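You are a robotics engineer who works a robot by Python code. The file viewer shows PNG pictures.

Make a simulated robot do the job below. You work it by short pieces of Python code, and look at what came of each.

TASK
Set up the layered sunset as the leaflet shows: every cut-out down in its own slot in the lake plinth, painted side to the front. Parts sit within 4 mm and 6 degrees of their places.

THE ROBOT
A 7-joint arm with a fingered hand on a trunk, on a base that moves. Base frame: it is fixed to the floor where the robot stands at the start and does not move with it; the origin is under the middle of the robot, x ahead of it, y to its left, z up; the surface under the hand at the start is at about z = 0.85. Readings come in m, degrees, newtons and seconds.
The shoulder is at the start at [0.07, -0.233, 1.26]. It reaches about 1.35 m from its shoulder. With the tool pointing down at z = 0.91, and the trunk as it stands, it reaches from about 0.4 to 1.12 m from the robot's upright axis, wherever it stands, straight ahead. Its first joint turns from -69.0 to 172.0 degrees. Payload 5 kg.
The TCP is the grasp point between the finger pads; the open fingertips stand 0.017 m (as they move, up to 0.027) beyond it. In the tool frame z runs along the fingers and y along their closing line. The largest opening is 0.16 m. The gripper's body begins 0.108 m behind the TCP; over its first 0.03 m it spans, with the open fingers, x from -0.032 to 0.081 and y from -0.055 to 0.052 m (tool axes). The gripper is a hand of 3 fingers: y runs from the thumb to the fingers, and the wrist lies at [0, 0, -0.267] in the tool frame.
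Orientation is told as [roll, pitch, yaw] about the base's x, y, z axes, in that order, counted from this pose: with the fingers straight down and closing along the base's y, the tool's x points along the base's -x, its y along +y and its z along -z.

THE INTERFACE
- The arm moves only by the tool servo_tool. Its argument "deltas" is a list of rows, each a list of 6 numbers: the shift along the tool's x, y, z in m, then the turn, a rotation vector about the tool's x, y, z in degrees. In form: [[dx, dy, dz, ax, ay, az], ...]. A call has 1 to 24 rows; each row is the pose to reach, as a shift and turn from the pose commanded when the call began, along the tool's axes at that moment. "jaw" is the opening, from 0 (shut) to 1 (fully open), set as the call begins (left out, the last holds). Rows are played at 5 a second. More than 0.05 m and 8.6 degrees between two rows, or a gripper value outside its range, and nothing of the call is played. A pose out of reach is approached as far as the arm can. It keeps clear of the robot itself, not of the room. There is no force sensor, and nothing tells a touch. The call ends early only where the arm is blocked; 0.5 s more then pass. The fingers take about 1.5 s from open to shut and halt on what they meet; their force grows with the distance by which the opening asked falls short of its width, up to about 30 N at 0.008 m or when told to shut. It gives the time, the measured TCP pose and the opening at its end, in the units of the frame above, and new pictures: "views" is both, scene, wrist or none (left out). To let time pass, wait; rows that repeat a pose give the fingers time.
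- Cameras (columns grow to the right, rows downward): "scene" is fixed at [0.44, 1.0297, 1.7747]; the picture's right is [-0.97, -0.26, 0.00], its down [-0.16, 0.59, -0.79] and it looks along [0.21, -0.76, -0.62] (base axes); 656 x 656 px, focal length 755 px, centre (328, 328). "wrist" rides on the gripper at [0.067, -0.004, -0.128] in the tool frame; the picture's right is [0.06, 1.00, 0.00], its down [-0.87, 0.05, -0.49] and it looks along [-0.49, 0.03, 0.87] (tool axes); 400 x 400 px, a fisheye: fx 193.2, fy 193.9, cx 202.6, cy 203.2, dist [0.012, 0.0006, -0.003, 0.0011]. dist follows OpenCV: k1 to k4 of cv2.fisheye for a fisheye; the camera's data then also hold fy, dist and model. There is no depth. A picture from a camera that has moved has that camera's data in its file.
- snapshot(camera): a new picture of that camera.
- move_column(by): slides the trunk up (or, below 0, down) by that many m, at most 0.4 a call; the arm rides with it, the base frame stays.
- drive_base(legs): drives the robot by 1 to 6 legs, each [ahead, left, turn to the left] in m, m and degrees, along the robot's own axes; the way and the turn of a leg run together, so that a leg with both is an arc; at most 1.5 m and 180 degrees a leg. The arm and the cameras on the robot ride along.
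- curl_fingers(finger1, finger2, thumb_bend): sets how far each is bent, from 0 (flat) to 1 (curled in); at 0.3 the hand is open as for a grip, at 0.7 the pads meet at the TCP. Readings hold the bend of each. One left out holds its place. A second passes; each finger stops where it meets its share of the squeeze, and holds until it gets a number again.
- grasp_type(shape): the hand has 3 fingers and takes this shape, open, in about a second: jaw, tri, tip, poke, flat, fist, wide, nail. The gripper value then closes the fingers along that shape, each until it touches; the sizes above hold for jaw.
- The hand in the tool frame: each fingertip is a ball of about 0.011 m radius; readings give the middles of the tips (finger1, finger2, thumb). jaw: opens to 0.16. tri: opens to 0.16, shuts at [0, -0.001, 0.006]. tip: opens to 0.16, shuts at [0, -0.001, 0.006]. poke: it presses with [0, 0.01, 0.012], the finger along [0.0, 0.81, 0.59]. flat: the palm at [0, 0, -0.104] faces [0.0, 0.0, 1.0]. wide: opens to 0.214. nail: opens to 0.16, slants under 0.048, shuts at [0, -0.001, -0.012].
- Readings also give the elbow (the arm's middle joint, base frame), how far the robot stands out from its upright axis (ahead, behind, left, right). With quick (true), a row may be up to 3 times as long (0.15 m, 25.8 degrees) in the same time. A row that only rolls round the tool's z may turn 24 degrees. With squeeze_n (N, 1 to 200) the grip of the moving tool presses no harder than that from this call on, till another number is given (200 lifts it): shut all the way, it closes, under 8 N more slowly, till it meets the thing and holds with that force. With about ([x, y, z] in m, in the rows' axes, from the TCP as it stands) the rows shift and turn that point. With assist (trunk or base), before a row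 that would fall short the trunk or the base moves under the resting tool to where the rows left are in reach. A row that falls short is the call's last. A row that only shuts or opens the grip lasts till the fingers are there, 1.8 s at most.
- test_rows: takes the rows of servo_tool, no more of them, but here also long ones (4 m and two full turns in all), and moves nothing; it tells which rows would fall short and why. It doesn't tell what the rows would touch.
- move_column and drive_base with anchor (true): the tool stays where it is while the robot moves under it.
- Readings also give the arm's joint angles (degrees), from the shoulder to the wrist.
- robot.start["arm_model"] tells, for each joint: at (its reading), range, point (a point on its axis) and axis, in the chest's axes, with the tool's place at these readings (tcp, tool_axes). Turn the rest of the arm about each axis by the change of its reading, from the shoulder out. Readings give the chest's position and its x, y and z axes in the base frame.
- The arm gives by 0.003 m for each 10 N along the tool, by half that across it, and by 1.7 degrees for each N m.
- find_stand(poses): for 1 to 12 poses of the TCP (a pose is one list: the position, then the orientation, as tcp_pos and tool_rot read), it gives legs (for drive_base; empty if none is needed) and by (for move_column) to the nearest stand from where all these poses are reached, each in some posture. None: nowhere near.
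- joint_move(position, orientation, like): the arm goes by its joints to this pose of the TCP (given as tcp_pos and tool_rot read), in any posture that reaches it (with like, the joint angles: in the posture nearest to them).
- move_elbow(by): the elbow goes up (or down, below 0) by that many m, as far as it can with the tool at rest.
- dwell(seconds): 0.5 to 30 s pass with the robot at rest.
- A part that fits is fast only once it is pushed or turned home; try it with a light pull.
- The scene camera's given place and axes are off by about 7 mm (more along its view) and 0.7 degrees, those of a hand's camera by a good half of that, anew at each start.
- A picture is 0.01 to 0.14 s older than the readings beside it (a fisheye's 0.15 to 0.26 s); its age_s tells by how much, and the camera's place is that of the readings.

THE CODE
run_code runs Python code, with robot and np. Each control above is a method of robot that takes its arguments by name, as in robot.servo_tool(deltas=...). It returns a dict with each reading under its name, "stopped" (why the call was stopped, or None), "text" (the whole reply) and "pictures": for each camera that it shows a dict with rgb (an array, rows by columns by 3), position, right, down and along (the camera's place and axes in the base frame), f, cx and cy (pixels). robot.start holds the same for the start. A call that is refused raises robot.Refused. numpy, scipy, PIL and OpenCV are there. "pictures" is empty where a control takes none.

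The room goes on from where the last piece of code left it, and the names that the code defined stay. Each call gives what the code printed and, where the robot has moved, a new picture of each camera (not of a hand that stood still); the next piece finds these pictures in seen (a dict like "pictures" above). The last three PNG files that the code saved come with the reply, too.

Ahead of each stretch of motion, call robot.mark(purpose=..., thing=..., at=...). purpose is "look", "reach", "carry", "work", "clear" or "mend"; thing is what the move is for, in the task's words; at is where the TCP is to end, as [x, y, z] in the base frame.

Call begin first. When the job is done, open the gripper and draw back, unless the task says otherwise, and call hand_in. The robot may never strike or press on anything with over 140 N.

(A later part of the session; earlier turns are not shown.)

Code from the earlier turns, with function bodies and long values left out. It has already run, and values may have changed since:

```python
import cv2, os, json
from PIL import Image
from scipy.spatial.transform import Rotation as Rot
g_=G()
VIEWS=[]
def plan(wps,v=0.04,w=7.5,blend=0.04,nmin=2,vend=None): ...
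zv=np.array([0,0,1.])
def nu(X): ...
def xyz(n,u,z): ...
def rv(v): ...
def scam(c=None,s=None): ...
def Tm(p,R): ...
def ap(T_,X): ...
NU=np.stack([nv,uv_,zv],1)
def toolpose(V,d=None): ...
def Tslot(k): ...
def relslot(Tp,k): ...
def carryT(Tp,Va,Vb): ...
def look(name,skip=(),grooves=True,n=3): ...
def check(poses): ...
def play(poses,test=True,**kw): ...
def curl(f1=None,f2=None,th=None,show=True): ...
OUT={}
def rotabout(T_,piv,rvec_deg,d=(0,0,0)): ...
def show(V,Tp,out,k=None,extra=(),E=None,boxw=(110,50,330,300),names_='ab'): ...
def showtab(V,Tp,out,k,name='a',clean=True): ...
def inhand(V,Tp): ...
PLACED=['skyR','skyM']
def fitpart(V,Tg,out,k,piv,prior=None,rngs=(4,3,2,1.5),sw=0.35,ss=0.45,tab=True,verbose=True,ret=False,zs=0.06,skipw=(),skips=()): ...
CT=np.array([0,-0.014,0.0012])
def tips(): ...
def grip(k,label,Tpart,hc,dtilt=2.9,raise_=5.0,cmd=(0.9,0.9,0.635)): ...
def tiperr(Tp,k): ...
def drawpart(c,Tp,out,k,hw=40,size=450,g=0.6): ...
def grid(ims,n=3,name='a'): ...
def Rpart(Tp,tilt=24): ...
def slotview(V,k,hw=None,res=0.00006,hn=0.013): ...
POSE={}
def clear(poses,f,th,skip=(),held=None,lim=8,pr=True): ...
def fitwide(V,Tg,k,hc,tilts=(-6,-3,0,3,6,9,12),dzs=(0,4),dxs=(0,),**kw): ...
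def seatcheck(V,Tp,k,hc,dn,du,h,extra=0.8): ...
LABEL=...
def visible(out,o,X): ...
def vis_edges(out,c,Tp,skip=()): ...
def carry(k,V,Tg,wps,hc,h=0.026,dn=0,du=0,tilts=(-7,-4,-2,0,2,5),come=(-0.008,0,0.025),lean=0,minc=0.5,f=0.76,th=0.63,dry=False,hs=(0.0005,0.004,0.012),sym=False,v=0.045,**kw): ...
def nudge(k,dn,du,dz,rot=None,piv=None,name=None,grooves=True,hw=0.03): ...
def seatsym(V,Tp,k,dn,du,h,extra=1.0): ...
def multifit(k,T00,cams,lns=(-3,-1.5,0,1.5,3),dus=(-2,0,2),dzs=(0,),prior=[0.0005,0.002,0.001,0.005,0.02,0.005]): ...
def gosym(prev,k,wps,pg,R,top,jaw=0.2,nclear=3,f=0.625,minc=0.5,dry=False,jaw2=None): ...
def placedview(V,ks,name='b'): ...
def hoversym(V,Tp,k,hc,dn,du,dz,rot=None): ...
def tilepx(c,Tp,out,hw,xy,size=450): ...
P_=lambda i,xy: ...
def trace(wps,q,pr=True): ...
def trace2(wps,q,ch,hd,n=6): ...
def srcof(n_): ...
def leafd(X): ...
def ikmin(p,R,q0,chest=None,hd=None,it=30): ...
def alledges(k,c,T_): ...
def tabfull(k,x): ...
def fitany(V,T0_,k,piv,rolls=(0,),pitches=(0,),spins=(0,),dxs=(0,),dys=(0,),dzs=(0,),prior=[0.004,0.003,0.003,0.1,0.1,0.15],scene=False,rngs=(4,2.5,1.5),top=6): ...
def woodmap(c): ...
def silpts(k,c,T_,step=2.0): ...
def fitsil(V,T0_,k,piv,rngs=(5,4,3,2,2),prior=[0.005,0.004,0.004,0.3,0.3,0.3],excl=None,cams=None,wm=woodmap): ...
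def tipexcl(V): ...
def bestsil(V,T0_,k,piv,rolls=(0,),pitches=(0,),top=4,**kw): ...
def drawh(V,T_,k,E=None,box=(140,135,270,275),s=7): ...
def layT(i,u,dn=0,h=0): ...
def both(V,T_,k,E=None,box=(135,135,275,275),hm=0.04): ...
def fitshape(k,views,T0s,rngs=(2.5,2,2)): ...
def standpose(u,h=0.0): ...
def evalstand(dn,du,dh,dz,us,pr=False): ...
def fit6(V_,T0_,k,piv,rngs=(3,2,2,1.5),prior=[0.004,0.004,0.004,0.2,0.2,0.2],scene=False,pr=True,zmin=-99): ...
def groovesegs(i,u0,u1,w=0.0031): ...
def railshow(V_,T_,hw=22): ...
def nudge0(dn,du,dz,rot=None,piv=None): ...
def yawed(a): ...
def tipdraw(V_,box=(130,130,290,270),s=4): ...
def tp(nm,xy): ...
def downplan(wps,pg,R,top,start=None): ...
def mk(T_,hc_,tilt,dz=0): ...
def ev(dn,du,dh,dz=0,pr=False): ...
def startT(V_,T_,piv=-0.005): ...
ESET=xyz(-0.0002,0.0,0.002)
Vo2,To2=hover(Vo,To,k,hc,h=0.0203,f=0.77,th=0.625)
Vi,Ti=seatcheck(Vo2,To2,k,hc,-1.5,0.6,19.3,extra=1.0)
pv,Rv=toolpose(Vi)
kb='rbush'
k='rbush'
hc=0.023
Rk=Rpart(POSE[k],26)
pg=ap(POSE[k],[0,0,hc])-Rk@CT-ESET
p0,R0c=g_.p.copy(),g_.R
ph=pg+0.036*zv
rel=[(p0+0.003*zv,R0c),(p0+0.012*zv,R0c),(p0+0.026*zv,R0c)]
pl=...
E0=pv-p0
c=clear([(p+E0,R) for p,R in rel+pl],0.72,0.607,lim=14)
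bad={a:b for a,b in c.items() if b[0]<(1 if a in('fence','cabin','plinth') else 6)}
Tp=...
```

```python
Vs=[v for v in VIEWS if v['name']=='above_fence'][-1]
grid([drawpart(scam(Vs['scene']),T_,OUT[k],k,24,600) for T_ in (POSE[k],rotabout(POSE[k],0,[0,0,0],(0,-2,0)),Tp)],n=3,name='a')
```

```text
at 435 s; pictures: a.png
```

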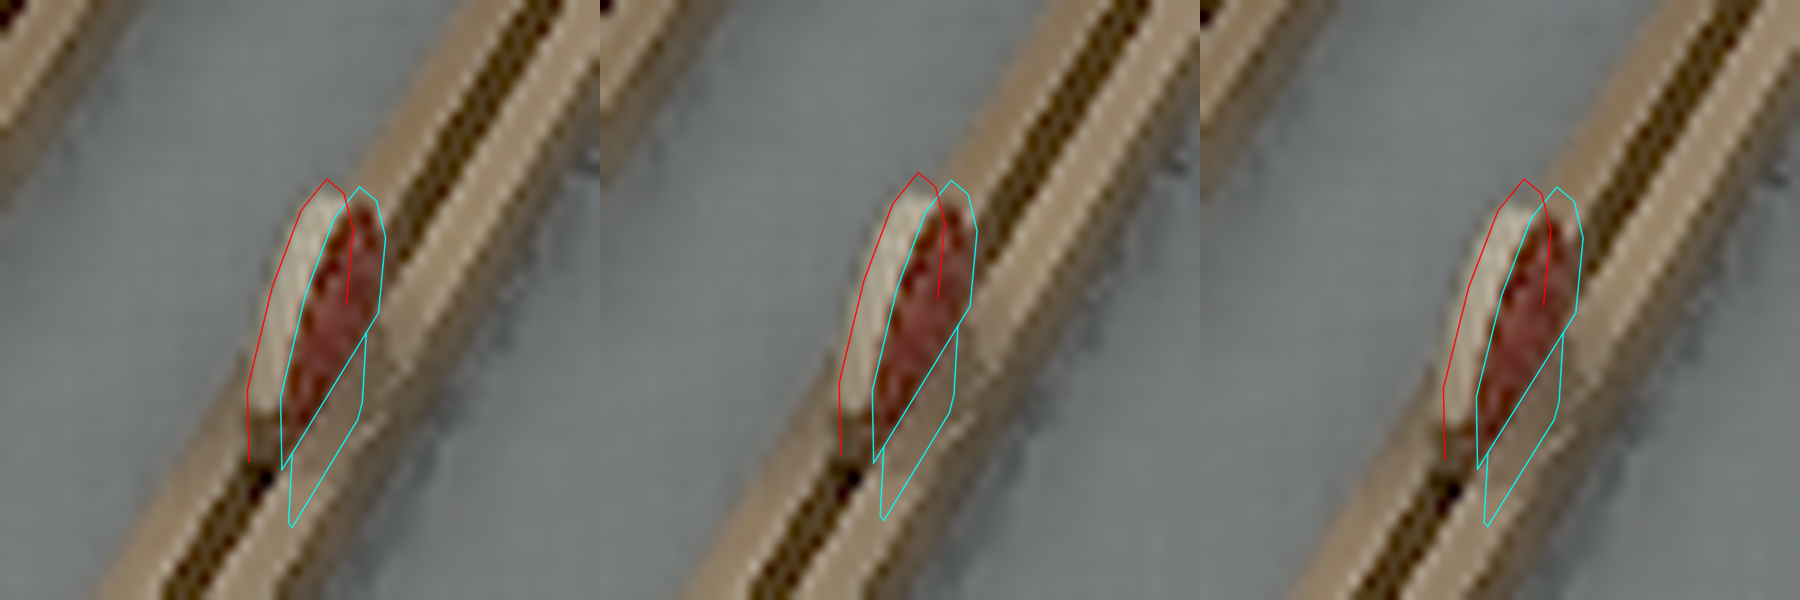

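```python
hc=0.022
pg=ap(POSE[k],[0,0,hc])-Rk@CT-ESET+xyz(-0.0003,0,0)
play([(pg+h*zv,Rk) for h in (0.030,0.018,0.008,0.002,0.0003,0)])
V=look('at_'+k,skip=PLACED); Th=Tm(*toolpose(V))
Tp=fitpart(V,POSE[k],OUT[k],k,hc,prior=[0.0007,0.002,0.0003,0.002,0.02,0.01],rngs=(2,1.5,1.5))
D=np.linalg.inv(POSE[k])@Tp; print((D[:3,3]*1e3).round(2),Rot.from_matrix(D[:3,:3]).as_rotvec(degrees=True).round(2))
print('tips in part',(ap(np.linalg.inv(Tp)@Th,V['tips'])*1e3).round(1).tolist()); inhand(V,Tp)
show(V,Tp,OUT[k],k,names_='a')
```

```text
t 436.8 tcp [0.6488, -0.2001, 0.892] [-25.7, 0.1, 82.5] err mm [-0.8  0.9  2.5] [-0.08  0.19 -0.04] w 0.0255 q [23.4, 124.9, -61.5, 108.3, -29.3, 3.1, -47.3]
  (frames: 12)
at_rbush feat 67 slots 0 rms 0.41 | vs cmd: vis [-0.3  0.3  2.3] [-0.19  0.17 -0.08] read [-0.9  0.8  2.5] sd [0.17 0.99 0.2 ]
fit n [39, 39] med 0.65 shift [-0.1 -0.  -0.4] [-0.01 -1.02  0.24]
[ 0.28 -0.05 -0.36] [-0.01 -1.02  0.24]
tips in part [[-17.4, -14.8, 11.9], [-18.0, 16.4, 12.5], [17.7, 0.1, 27.0]]
in hand: tilt 24.8 yaw -0.3 C [  0.4 -14.3   1.2] h 22.7
at 437 s; pictures: scene, wrist, a.png
```

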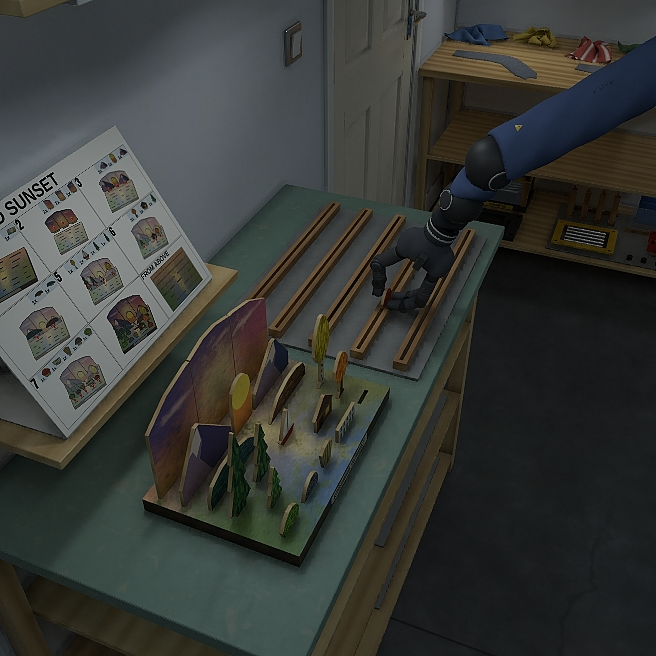

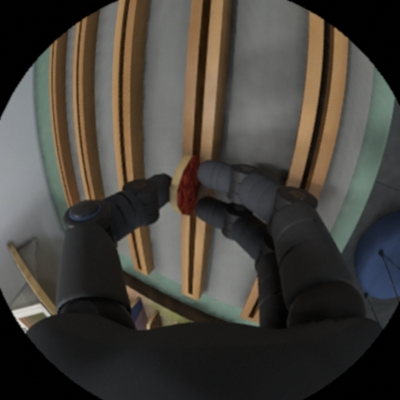

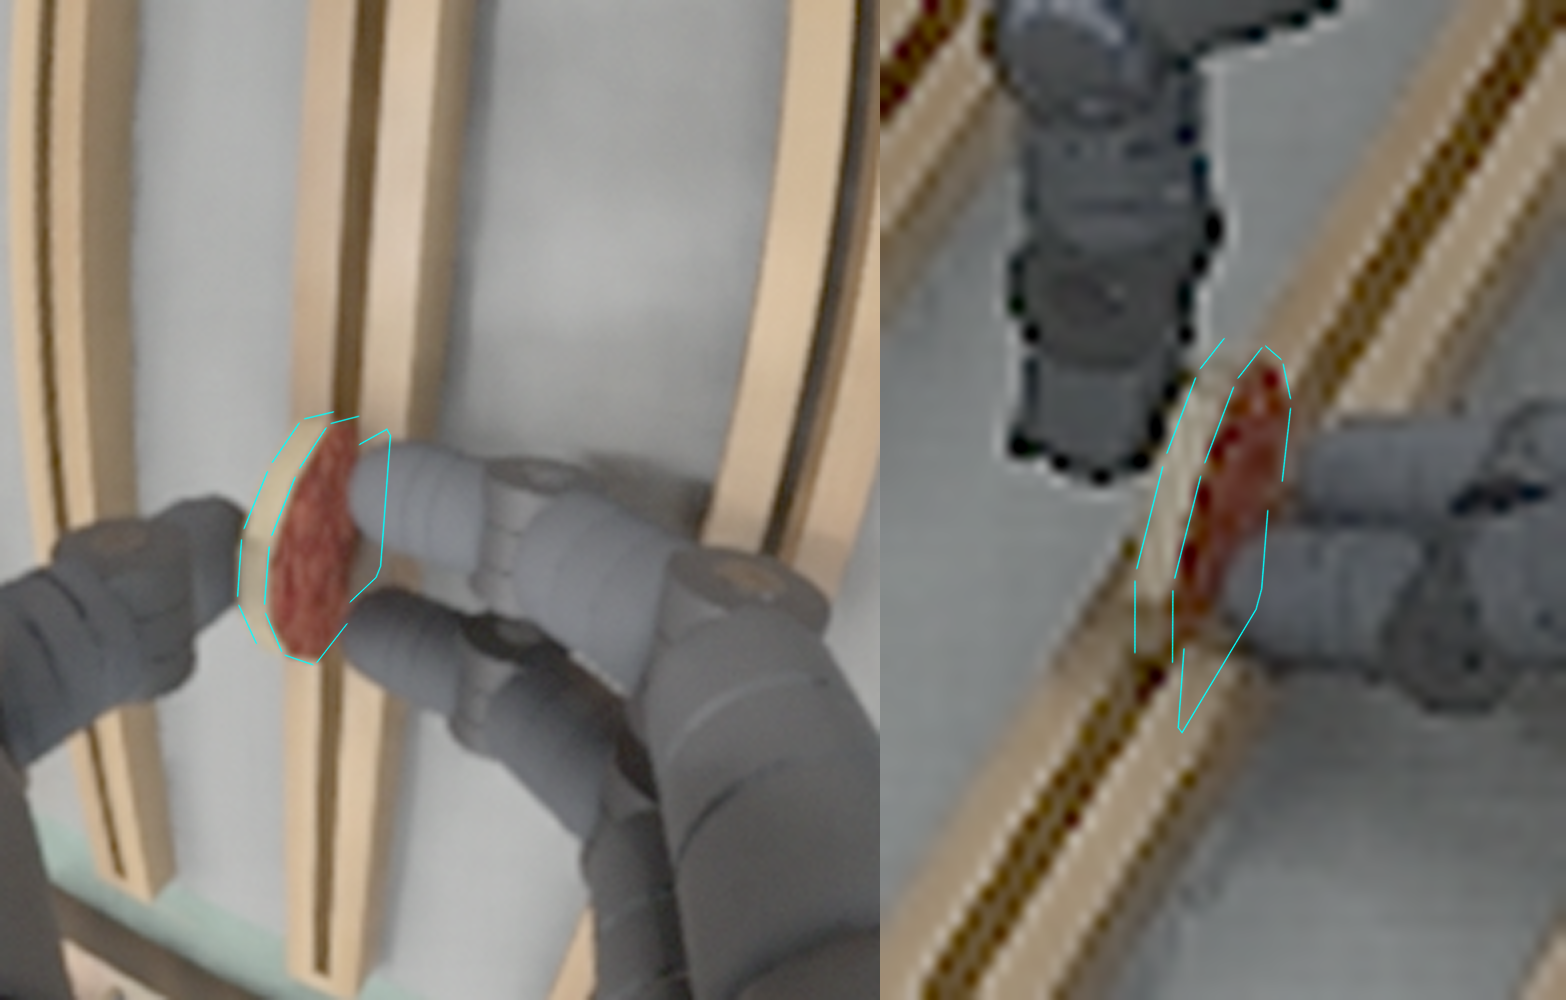

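```python
Vh,Tg=grip(k,LABEL[k],Tp,hc,dtilt=0,raise_=3.0,cmd=(0.9,0.9,0.63))
Tg2=fitwide(Vh,Tg,k,hc,tilts=(-6,-3,0,3,6),dzs=(-3,0,3),dxs=(-1.5,0))
D=np.linalg.inv(Tp)@Tg2; print((D[:3,3]*1e3).round(2),Rot.from_matrix(D[:3,:3]).as_rotvec(degrees=True).round(2)); inhand(Vh,Tg2)
show(Vh,Tg2,OUT[k],k,names_='a')
```

```text
bend [0.76, 0.76, 0.62] tips [[14.6, -2.8, -1.5], [-15.3, -3.3, -0.4], [-0.3, -26.9, 5.0]] w 0.0139 None
  (frames: 12)
held_rbush feat 66 slots 0 rms 0.65 | vs cmd: vis [-0.8  0.4  1.8] [-0.22  0.34 -0.14] read [-1.2  0.7  2.9] sd [0.17 0.99 0.21]
[(1.03, -6, 3), (1.11, 0, 3), (1.27, -3, 3), (1.29, -3, -3), (1.3, -3, 0), (1.3, -3, -3), (1.31, -3, 0), (1.31, -6, -3)]
fit n [31, 28] med 0.66 shift [ 0.2  0.1 -0.9] [-0.36 -0.04  0.45]
tips in part [[-12.4, -15.5, 19.7], [-10.4, 14.4, 18.8], [13.1, -1.6, 20.5]]
[2.17 1.63 1.9 ] [-0.53 -7.58  1.9 ]
in hand: tilt 17.1 yaw -2.3 C [ -1.4 -14.3   1.2] h 20.5
at 438 s; pictures: scene, wrist, a.png
```

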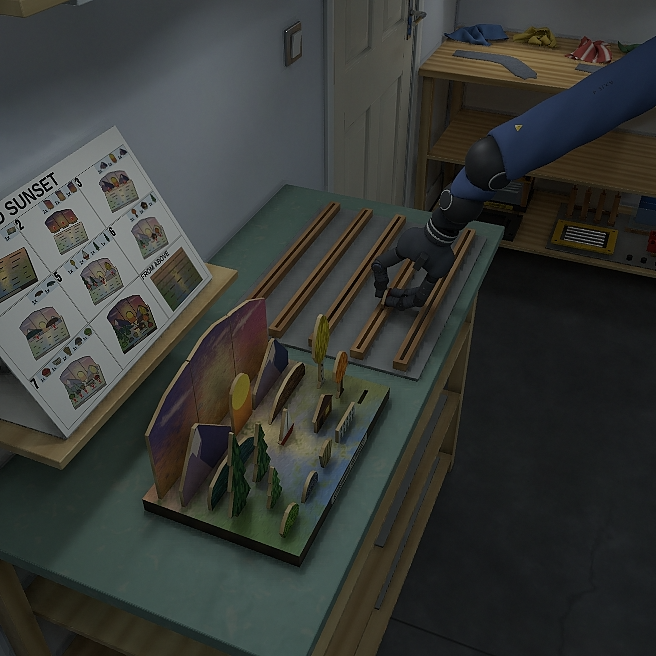

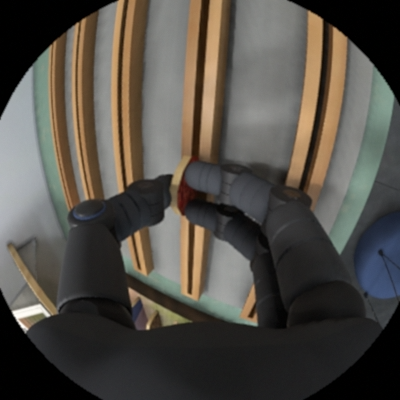

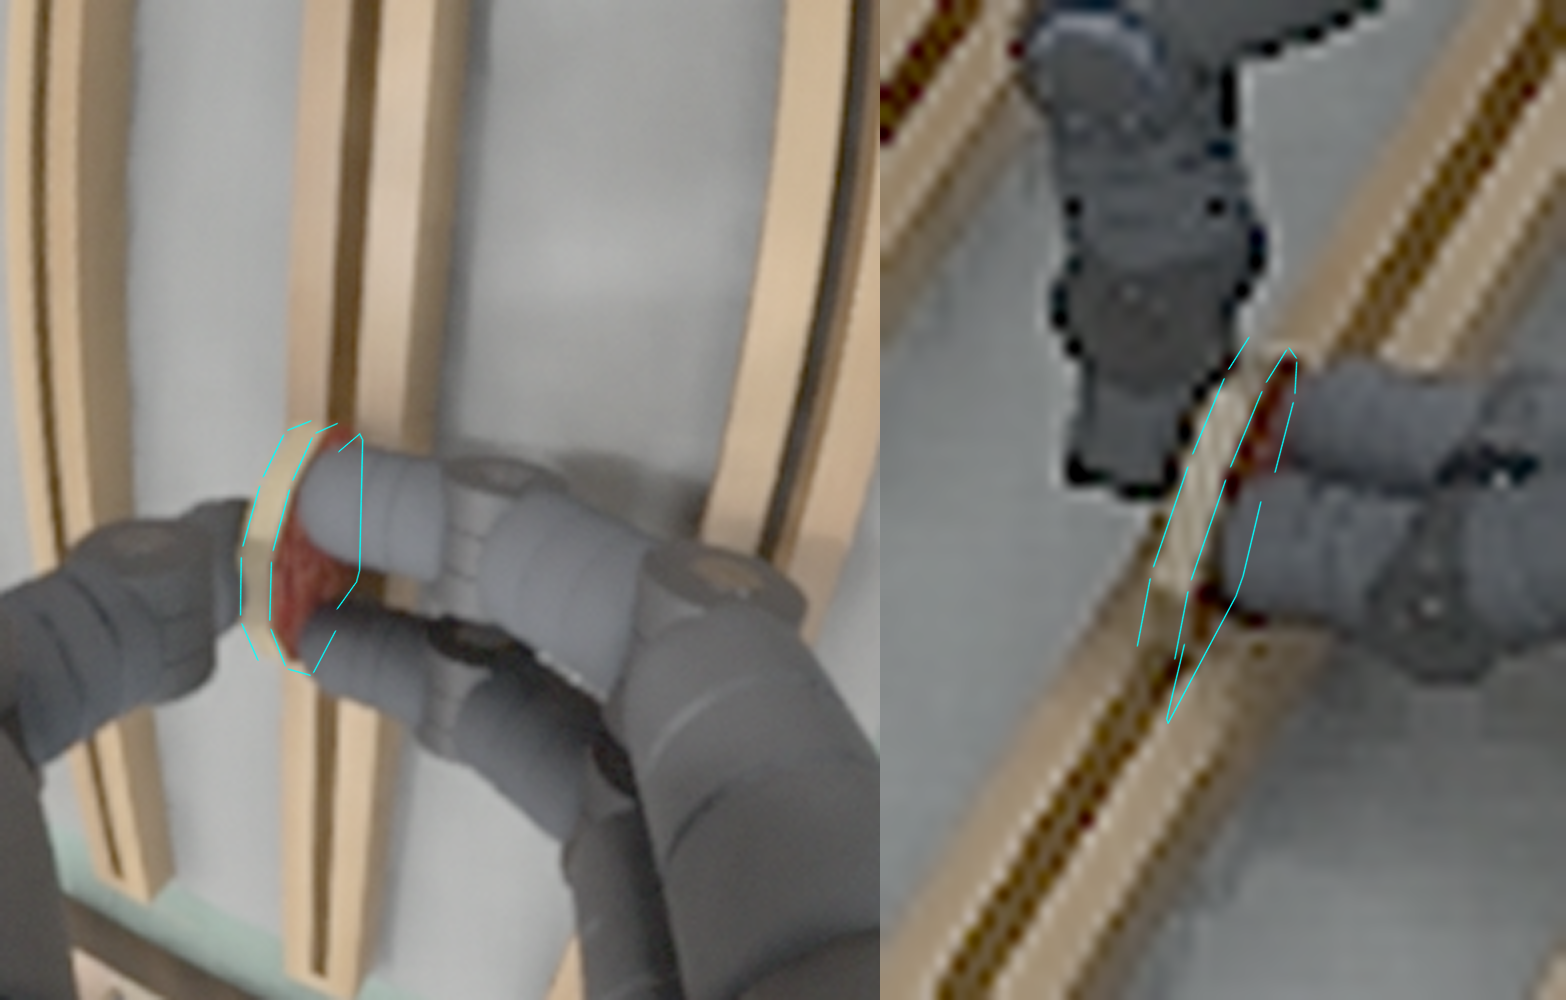

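```python
p0=g_.p.copy()
Tg3=rotabout(Tg2,0.025,[0,0.5,-1.5],(0,-1.3,0)); inhand(Vh,Tg3)
wps=[(p0+0.05*zv,g_.R),(xyz(0.63,0.0,0.965),None),(xyz(0.593,0.11,0.962),None)]
for ln in (-3,-5): carry(k,Vh,Tg3,wps,hc,h=0.027,dn=-0.001,lean=ln,f=0.76,th=0.625,dry=True,come=(-0.008,-0.004,0.018))
```

```text
in hand: tilt 17.6 yaw -0.8 C [ -0.1 -14.3   1.2] h 20.5
clear f0.76 th0.62 {'rail1': (-9.2, 'PART', '0/92'), 'plinth': (6.2, 'PART', '92/92'), 'orange': (5.0, 'th middle', '92/92')}
NOT MOVED {} 13 (True, 'every row is in reach')
clear f0.76 th0.62 {'rail1': (-9.2, 'PART', '0/92'), 'plinth': (6.2, 'PART', '92/92'), 'orange': (8.0, 'th middle', '92/92')}
NOT MOVED {} 13 (True, 'every row is in reach')
at 438 s; pictures: scene, wrist
```

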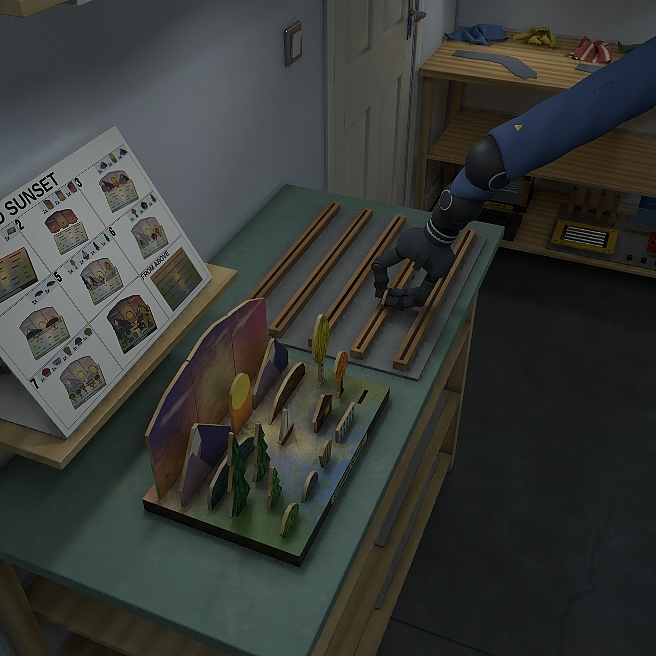

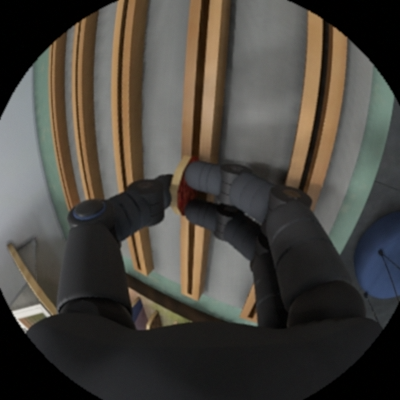

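```python
Vo,To=carry(k,Vh,Tg3,wps,hc,h=0.027,dn=-0.001,lean=-4,f=0.76,th=0.625,come=(-0.008,-0.004,0.018),dzs=(-2,0,2),dxs=(-1.5,0))
POSE.pop(k,None)
```

```text
clear f0.76 th0.62 {'rail1': (-9.2, 'PART', '0/92'), 'plinth': (6.2, 'PART', '92/92'), 'orange': (6.5, 'th middle', '92/92')}
t 441.0 tcp [0.6242, 0.0858, 0.9201] [-21.8, -0.4, 81.6] err mm [-2.1  1.6  0.8] [-0.03  0.1  -0.13] w 0.0128 q [3.1, 123.1, -23.8, 125.7, -47.9, -5.0, -17.6]
bend [0.76, 0.76, 0.63] tips [[14.6, -2.8, -1.5], [-14.7, -1.0, -1.1], [0.8, -25.7, 4.8]]
  (frames: 12)
over_rbush feat 33 slots 0 rms 0.47 | vs cmd: vis [-0.5 -0.5  0.6] [ 0.01  0.18 -0.12] read [-2.3  1.3  0.8] sd [0.3  0.24 0.63]
[(0.81, -6, 2), (0.83, 3, 0), (0.84, 0, 2), (0.84, 3, 2), (0.84, 0, 0), (0.85, -3, -2), (0.85, 0, -2), (0.85, 3, -2)]
fit n [31, 21] med 0.44 shift [ 0.2  0.3 -0.5] [0.54 0.49 0.46]
tips in part [[-11.7, -15.0, 22.1], [-11.7, 14.3, 20.8], [12.7, -2.5, 23.3]]
REL (array([-2.81,  0.54, 23.18]), array([ 1.09, -3.08,  2.33])) TIP [-1.94  0.86  6.9 ]
in hand: tilt 18.6 yaw -3.1 C [ -1.  -13.4   1.2] h 22.7
at 441 s; pictures: scene, wrist, a.png, b.png
```

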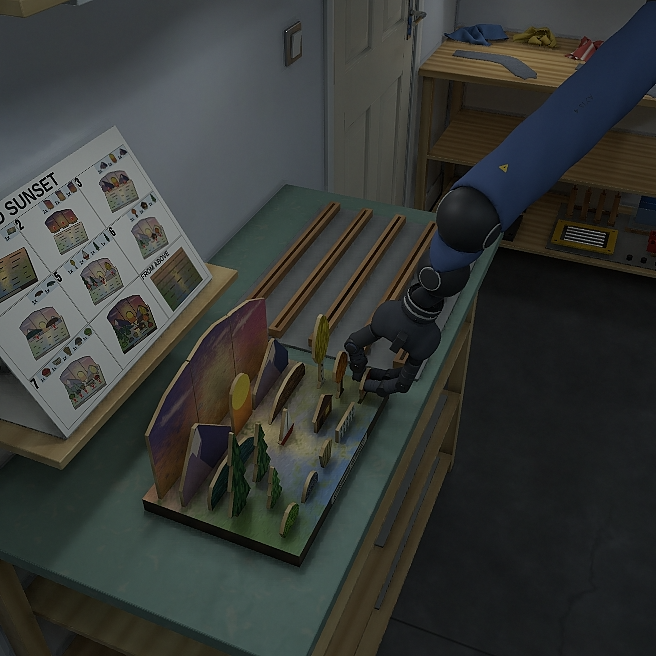

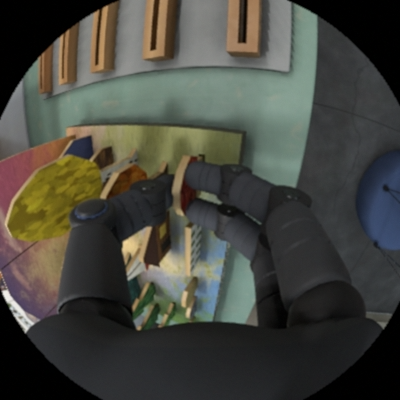

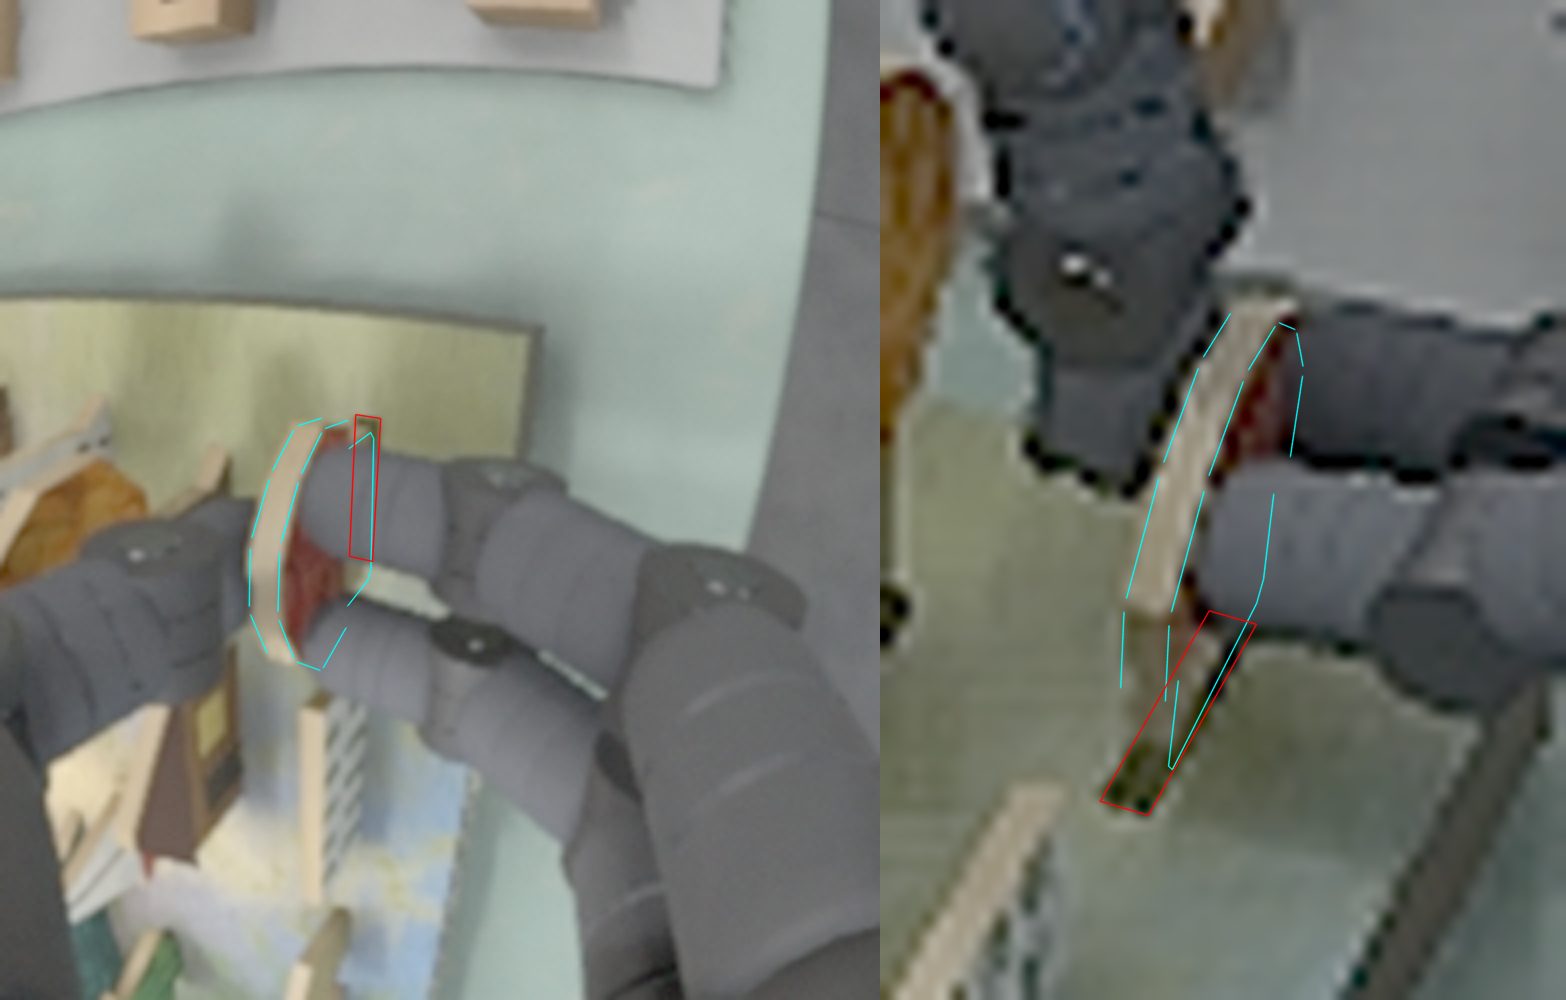

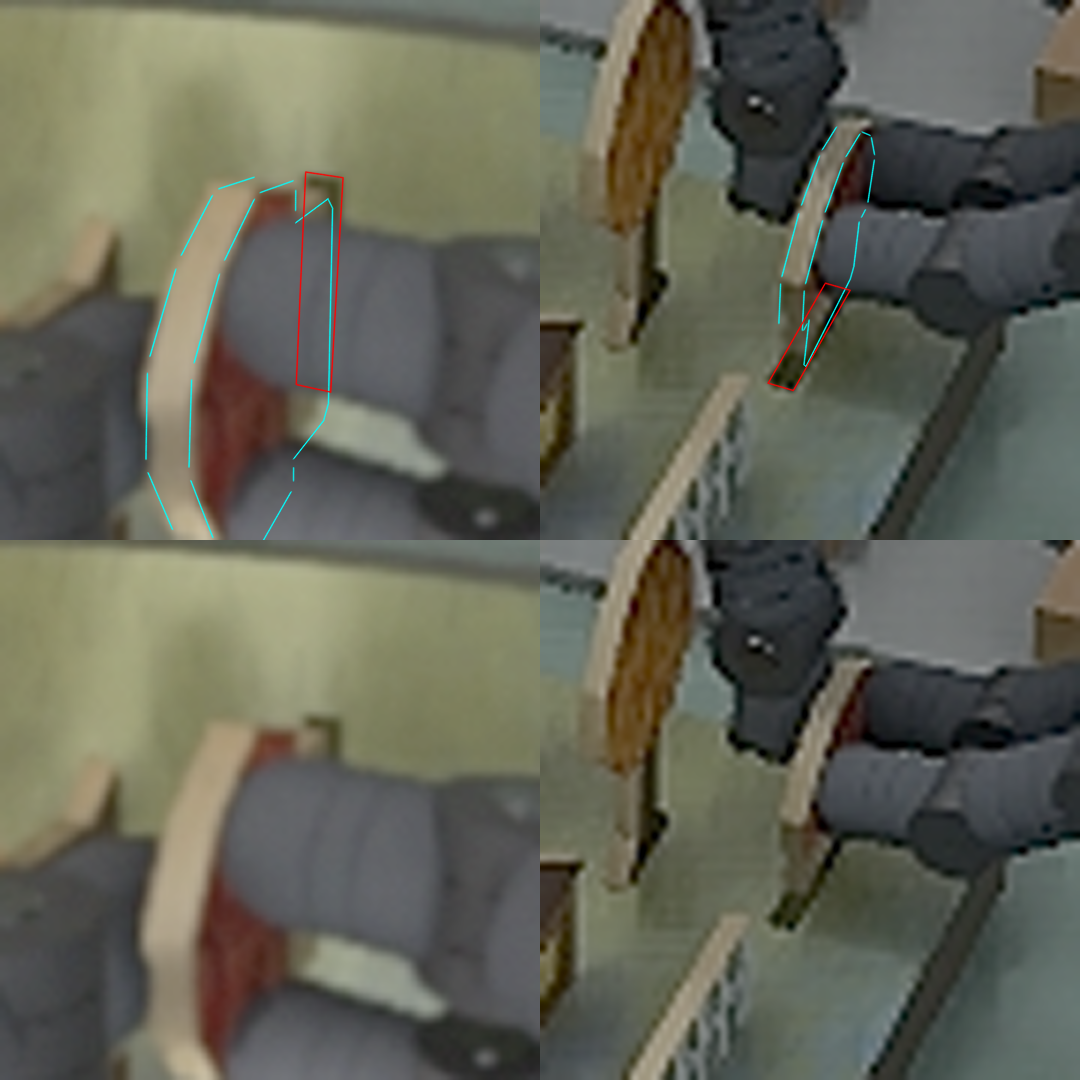

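```python
Image.fromarray(slotview(Vo,k,hw=0.034,res=0.00006,hn=0.016)).save('a.png')
def zoomim(c,x0,y0,x1,y1,s,gm=0.6):
    a=c['rgb'][y0:y1,x0:x1].astype(float)/255; a=(a/ np.percentile(a,99.5)).clip(0,1)**gm
    return cv2.resize((a*255).astype(np.uint8),None,fx=s,fy=s,interpolation=cv2.INTER_CUBIC)
A=zoomim(Vo['wrist'],160,145,220,225,12); B=zoomim(Vo['scene'],345,360,385,413,18)
Image.fromarray(np.hstack([A[:954],B])).save('b.png')
```

```text
at 441 s; pictures: a.png, b.png
```

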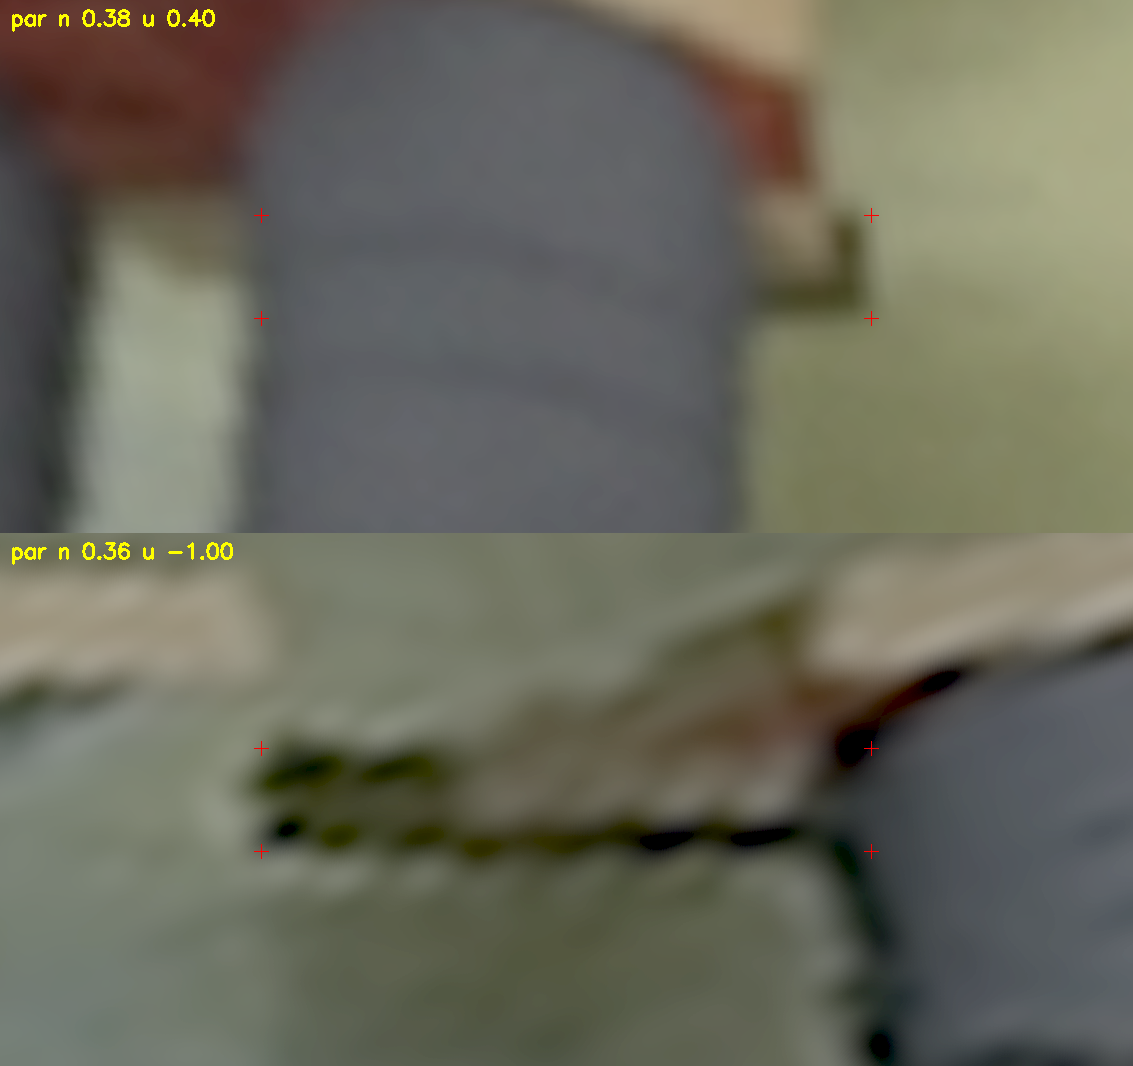

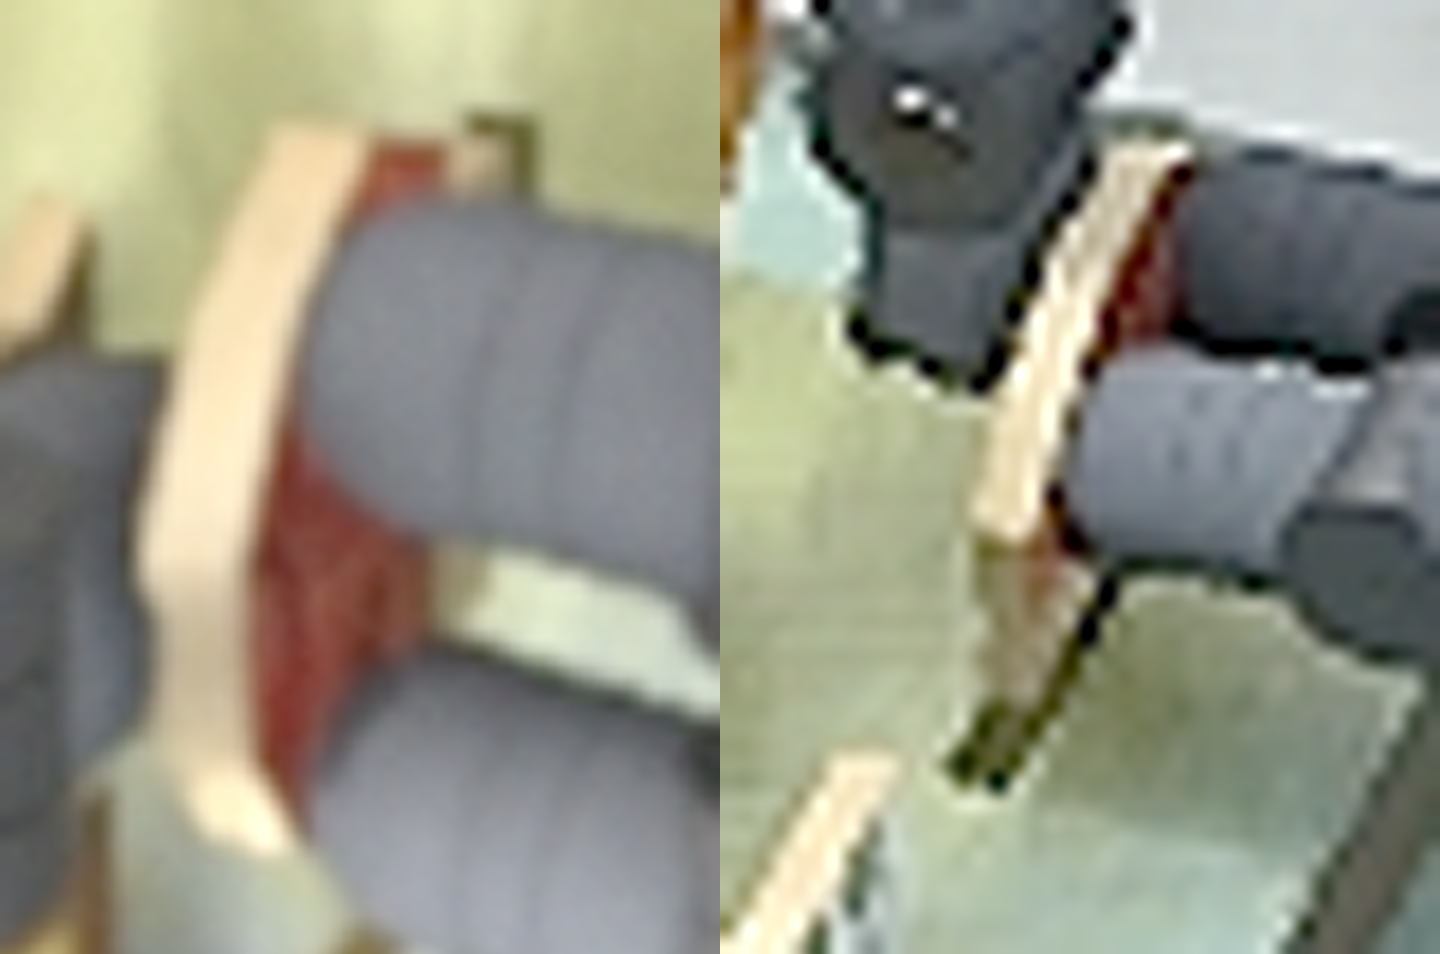

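```python
To=Tslot(k)@Tm(np.array([-0.0021,-0.0019,0.0083]),np.eye(3))@Tm(np.zeros(3),rv(np.radians([0,-3.5,0])))@Tm(np.array([0,0,0.0163]),np.eye(3))
print(relslot(To,k),tiperr(To,k)); inhand(Vo,To)
pv,Rv=toolpose(Vo); clear([(pv+xyz(0.0021,0.0019,-0.005),Rv),(pv+xyz(0.0029,0.0019,-0.0246),Rv)],0.76,0.627,skip=[k],lim=12)
Vo2=nudge(k,-0.1,1.7,-5.6); To2=carryT(To,Vo,Vo2); print(relslot(To2,k),tiperr(To2,k)); showtab(Vo2,To2,OUT[k],k,'b')
```

```text
(array([-3.1 , -1.9 , 24.57]), array([-0. , -3.5, -0. ])) [-2.1 -1.9  8.3]
in hand: tilt 18.2 yaw -0.8 C [  1.  -13.    1.2] h 21.2
clear f0.76 th0.63 {'plinth': (10.1, 'f1 distal', '5/5'), 'orange': (1.9, 'th middle', '5/5')}
t 441.9 tcp [0.626, 0.0863, 0.9147] [-21.8, -0.5, 81.7] err mm [-0.5  0.4  1. ] [ 0.07  0.09 -0.03] w 0.0128 q [2.4, 122.6, -23.4, 125.6, -47.9, -5.6, -17.6]
  (frames: 12)
hover_rbush feat 32 slots 0 rms 0.40 | vs cmd: vis [1.  0.8 1.1] [-0.02  0.09 -0.06] read [-0.5  0.3  1. ] sd [0.29 0.23 0.56]
bend [0.76, 0.76, 0.63] tips [[14.6, -2.8, -1.5], [-14.7, -1.0, -1.1], [0.8, -25.7, 4.8]]
(array([-1.7 ,  1.09, 19.54]), array([-0.03, -3.59,  0.06])) [-0.68  1.08  3.27]
at 442 s; pictures: scene, wrist, a.png, b.png
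```

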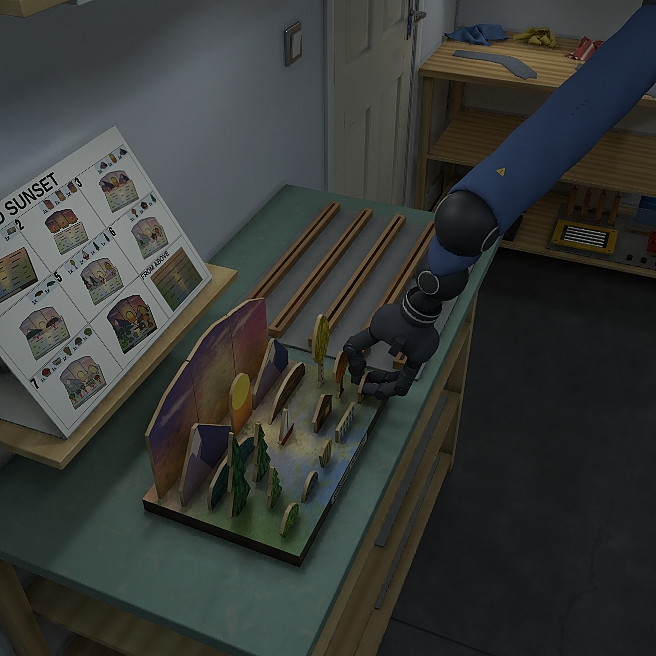

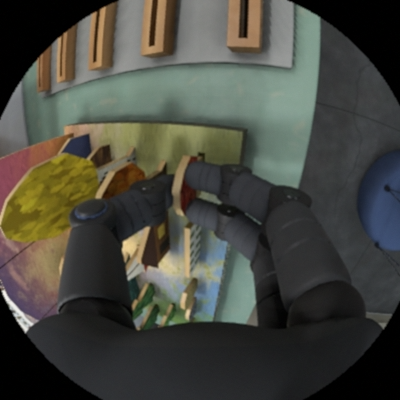

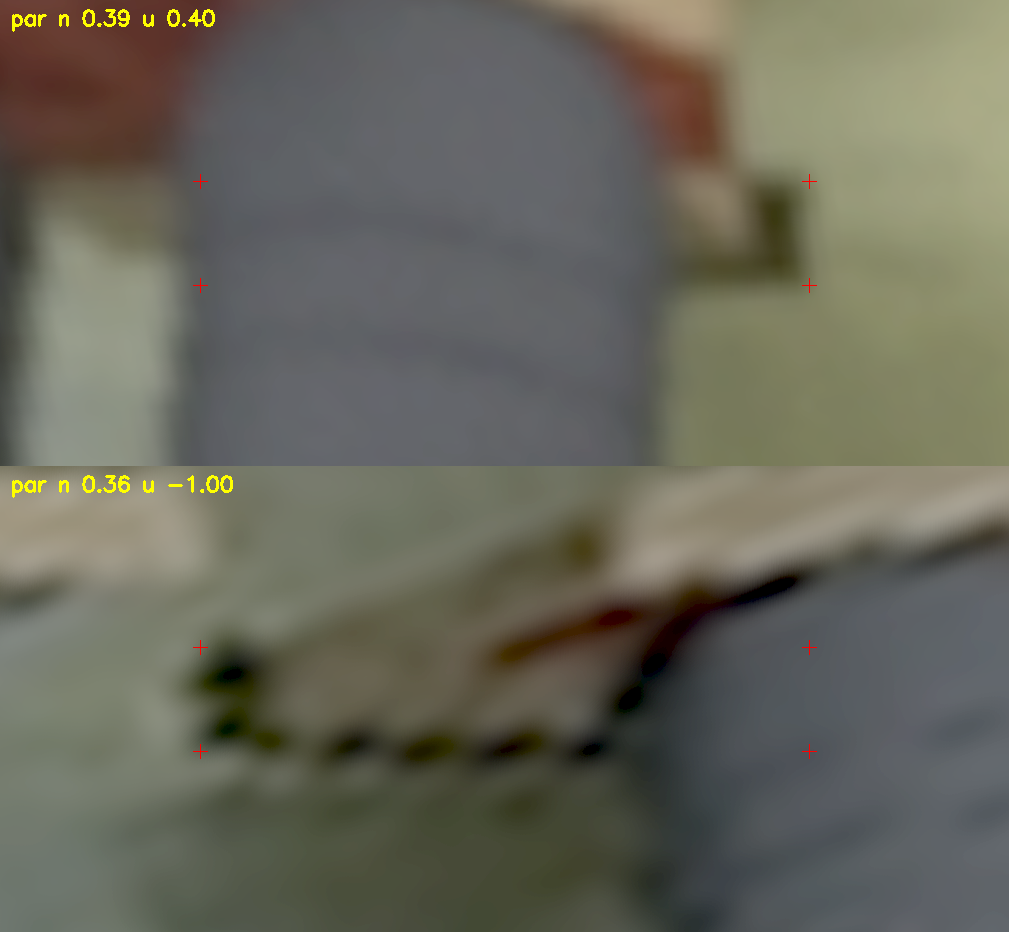

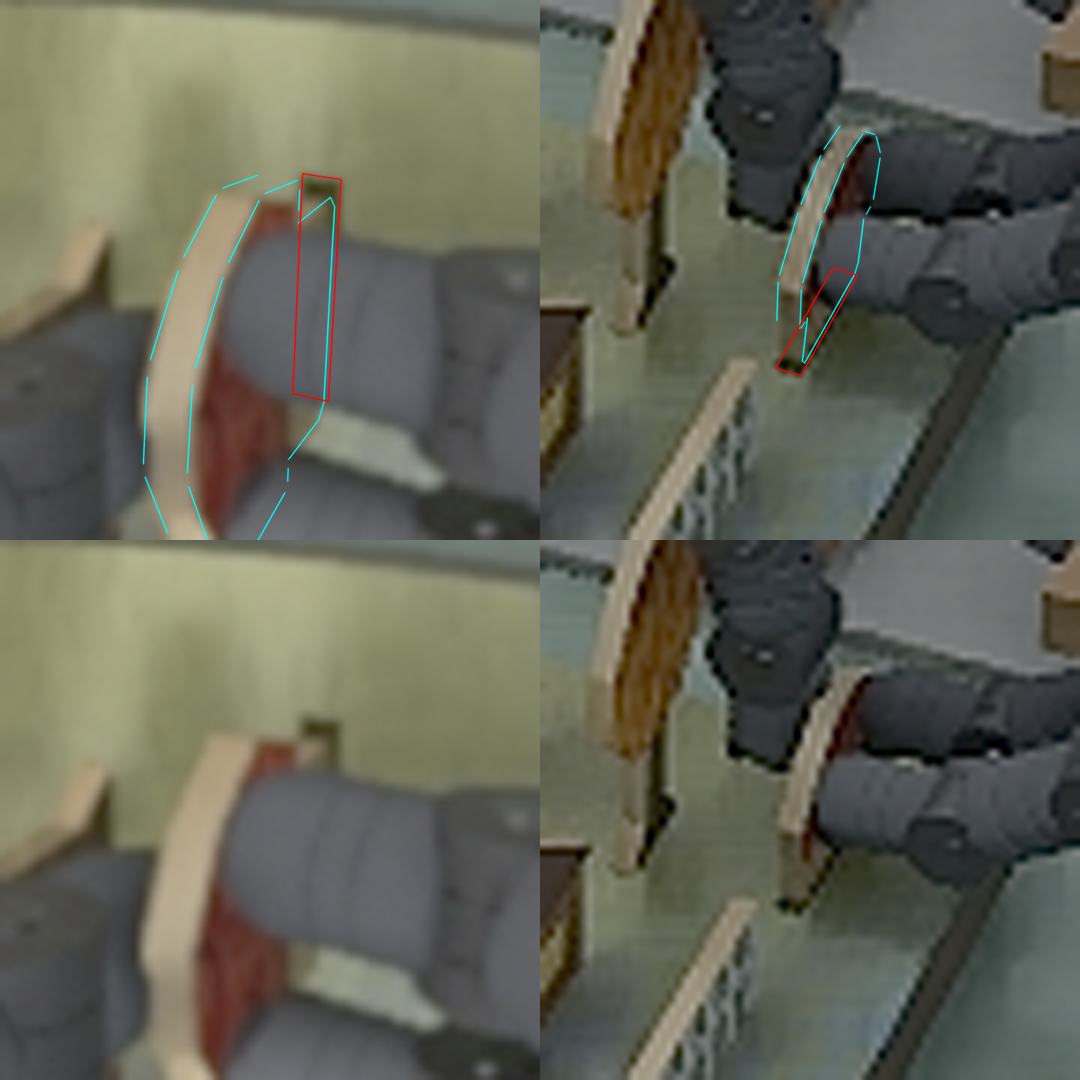

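```python
Vi,Ti=seatcheck(Vo2,To2,k,hc,0.5,-0.6,19.5,extra=1.0)
```

```text
t 443.7 tcp [0.6277, 0.085, 0.8942] [-21.9, -0.5, 81.6] err mm [ 0.8 -0.2  1. ] [ 0.06 -0.01 -0.13] w 0.0128 q [0.7, 121.4, -23.6, 125.3, -47.0, -7.5, -17.9]
  (frames: 12)
in_rbush feat 29 slots 0 rms 0.35 | vs cmd: vis [1.7 0.5 2.1] [-0.03  0.   -0.14] read [ 0.9 -0.1  1. ] sd [0.26 0.21 0.57]
[(1.08, 0), (0.93, 4), (1.32, 8), (1.58, 12), (1.92, 16)]
REL (array([ 0.24,  2.17, -0.01]), array([-0.14, -4.38,  1.6 ]))
bend [0.76, 0.76, 0.63] tips [[14.7, -4.7, -1.3], [-15.0, -2.8, -1.2], [0.8, -25.7, 4.8]]
at 444 s; pictures: scene, wrist, a.png, b.png
```

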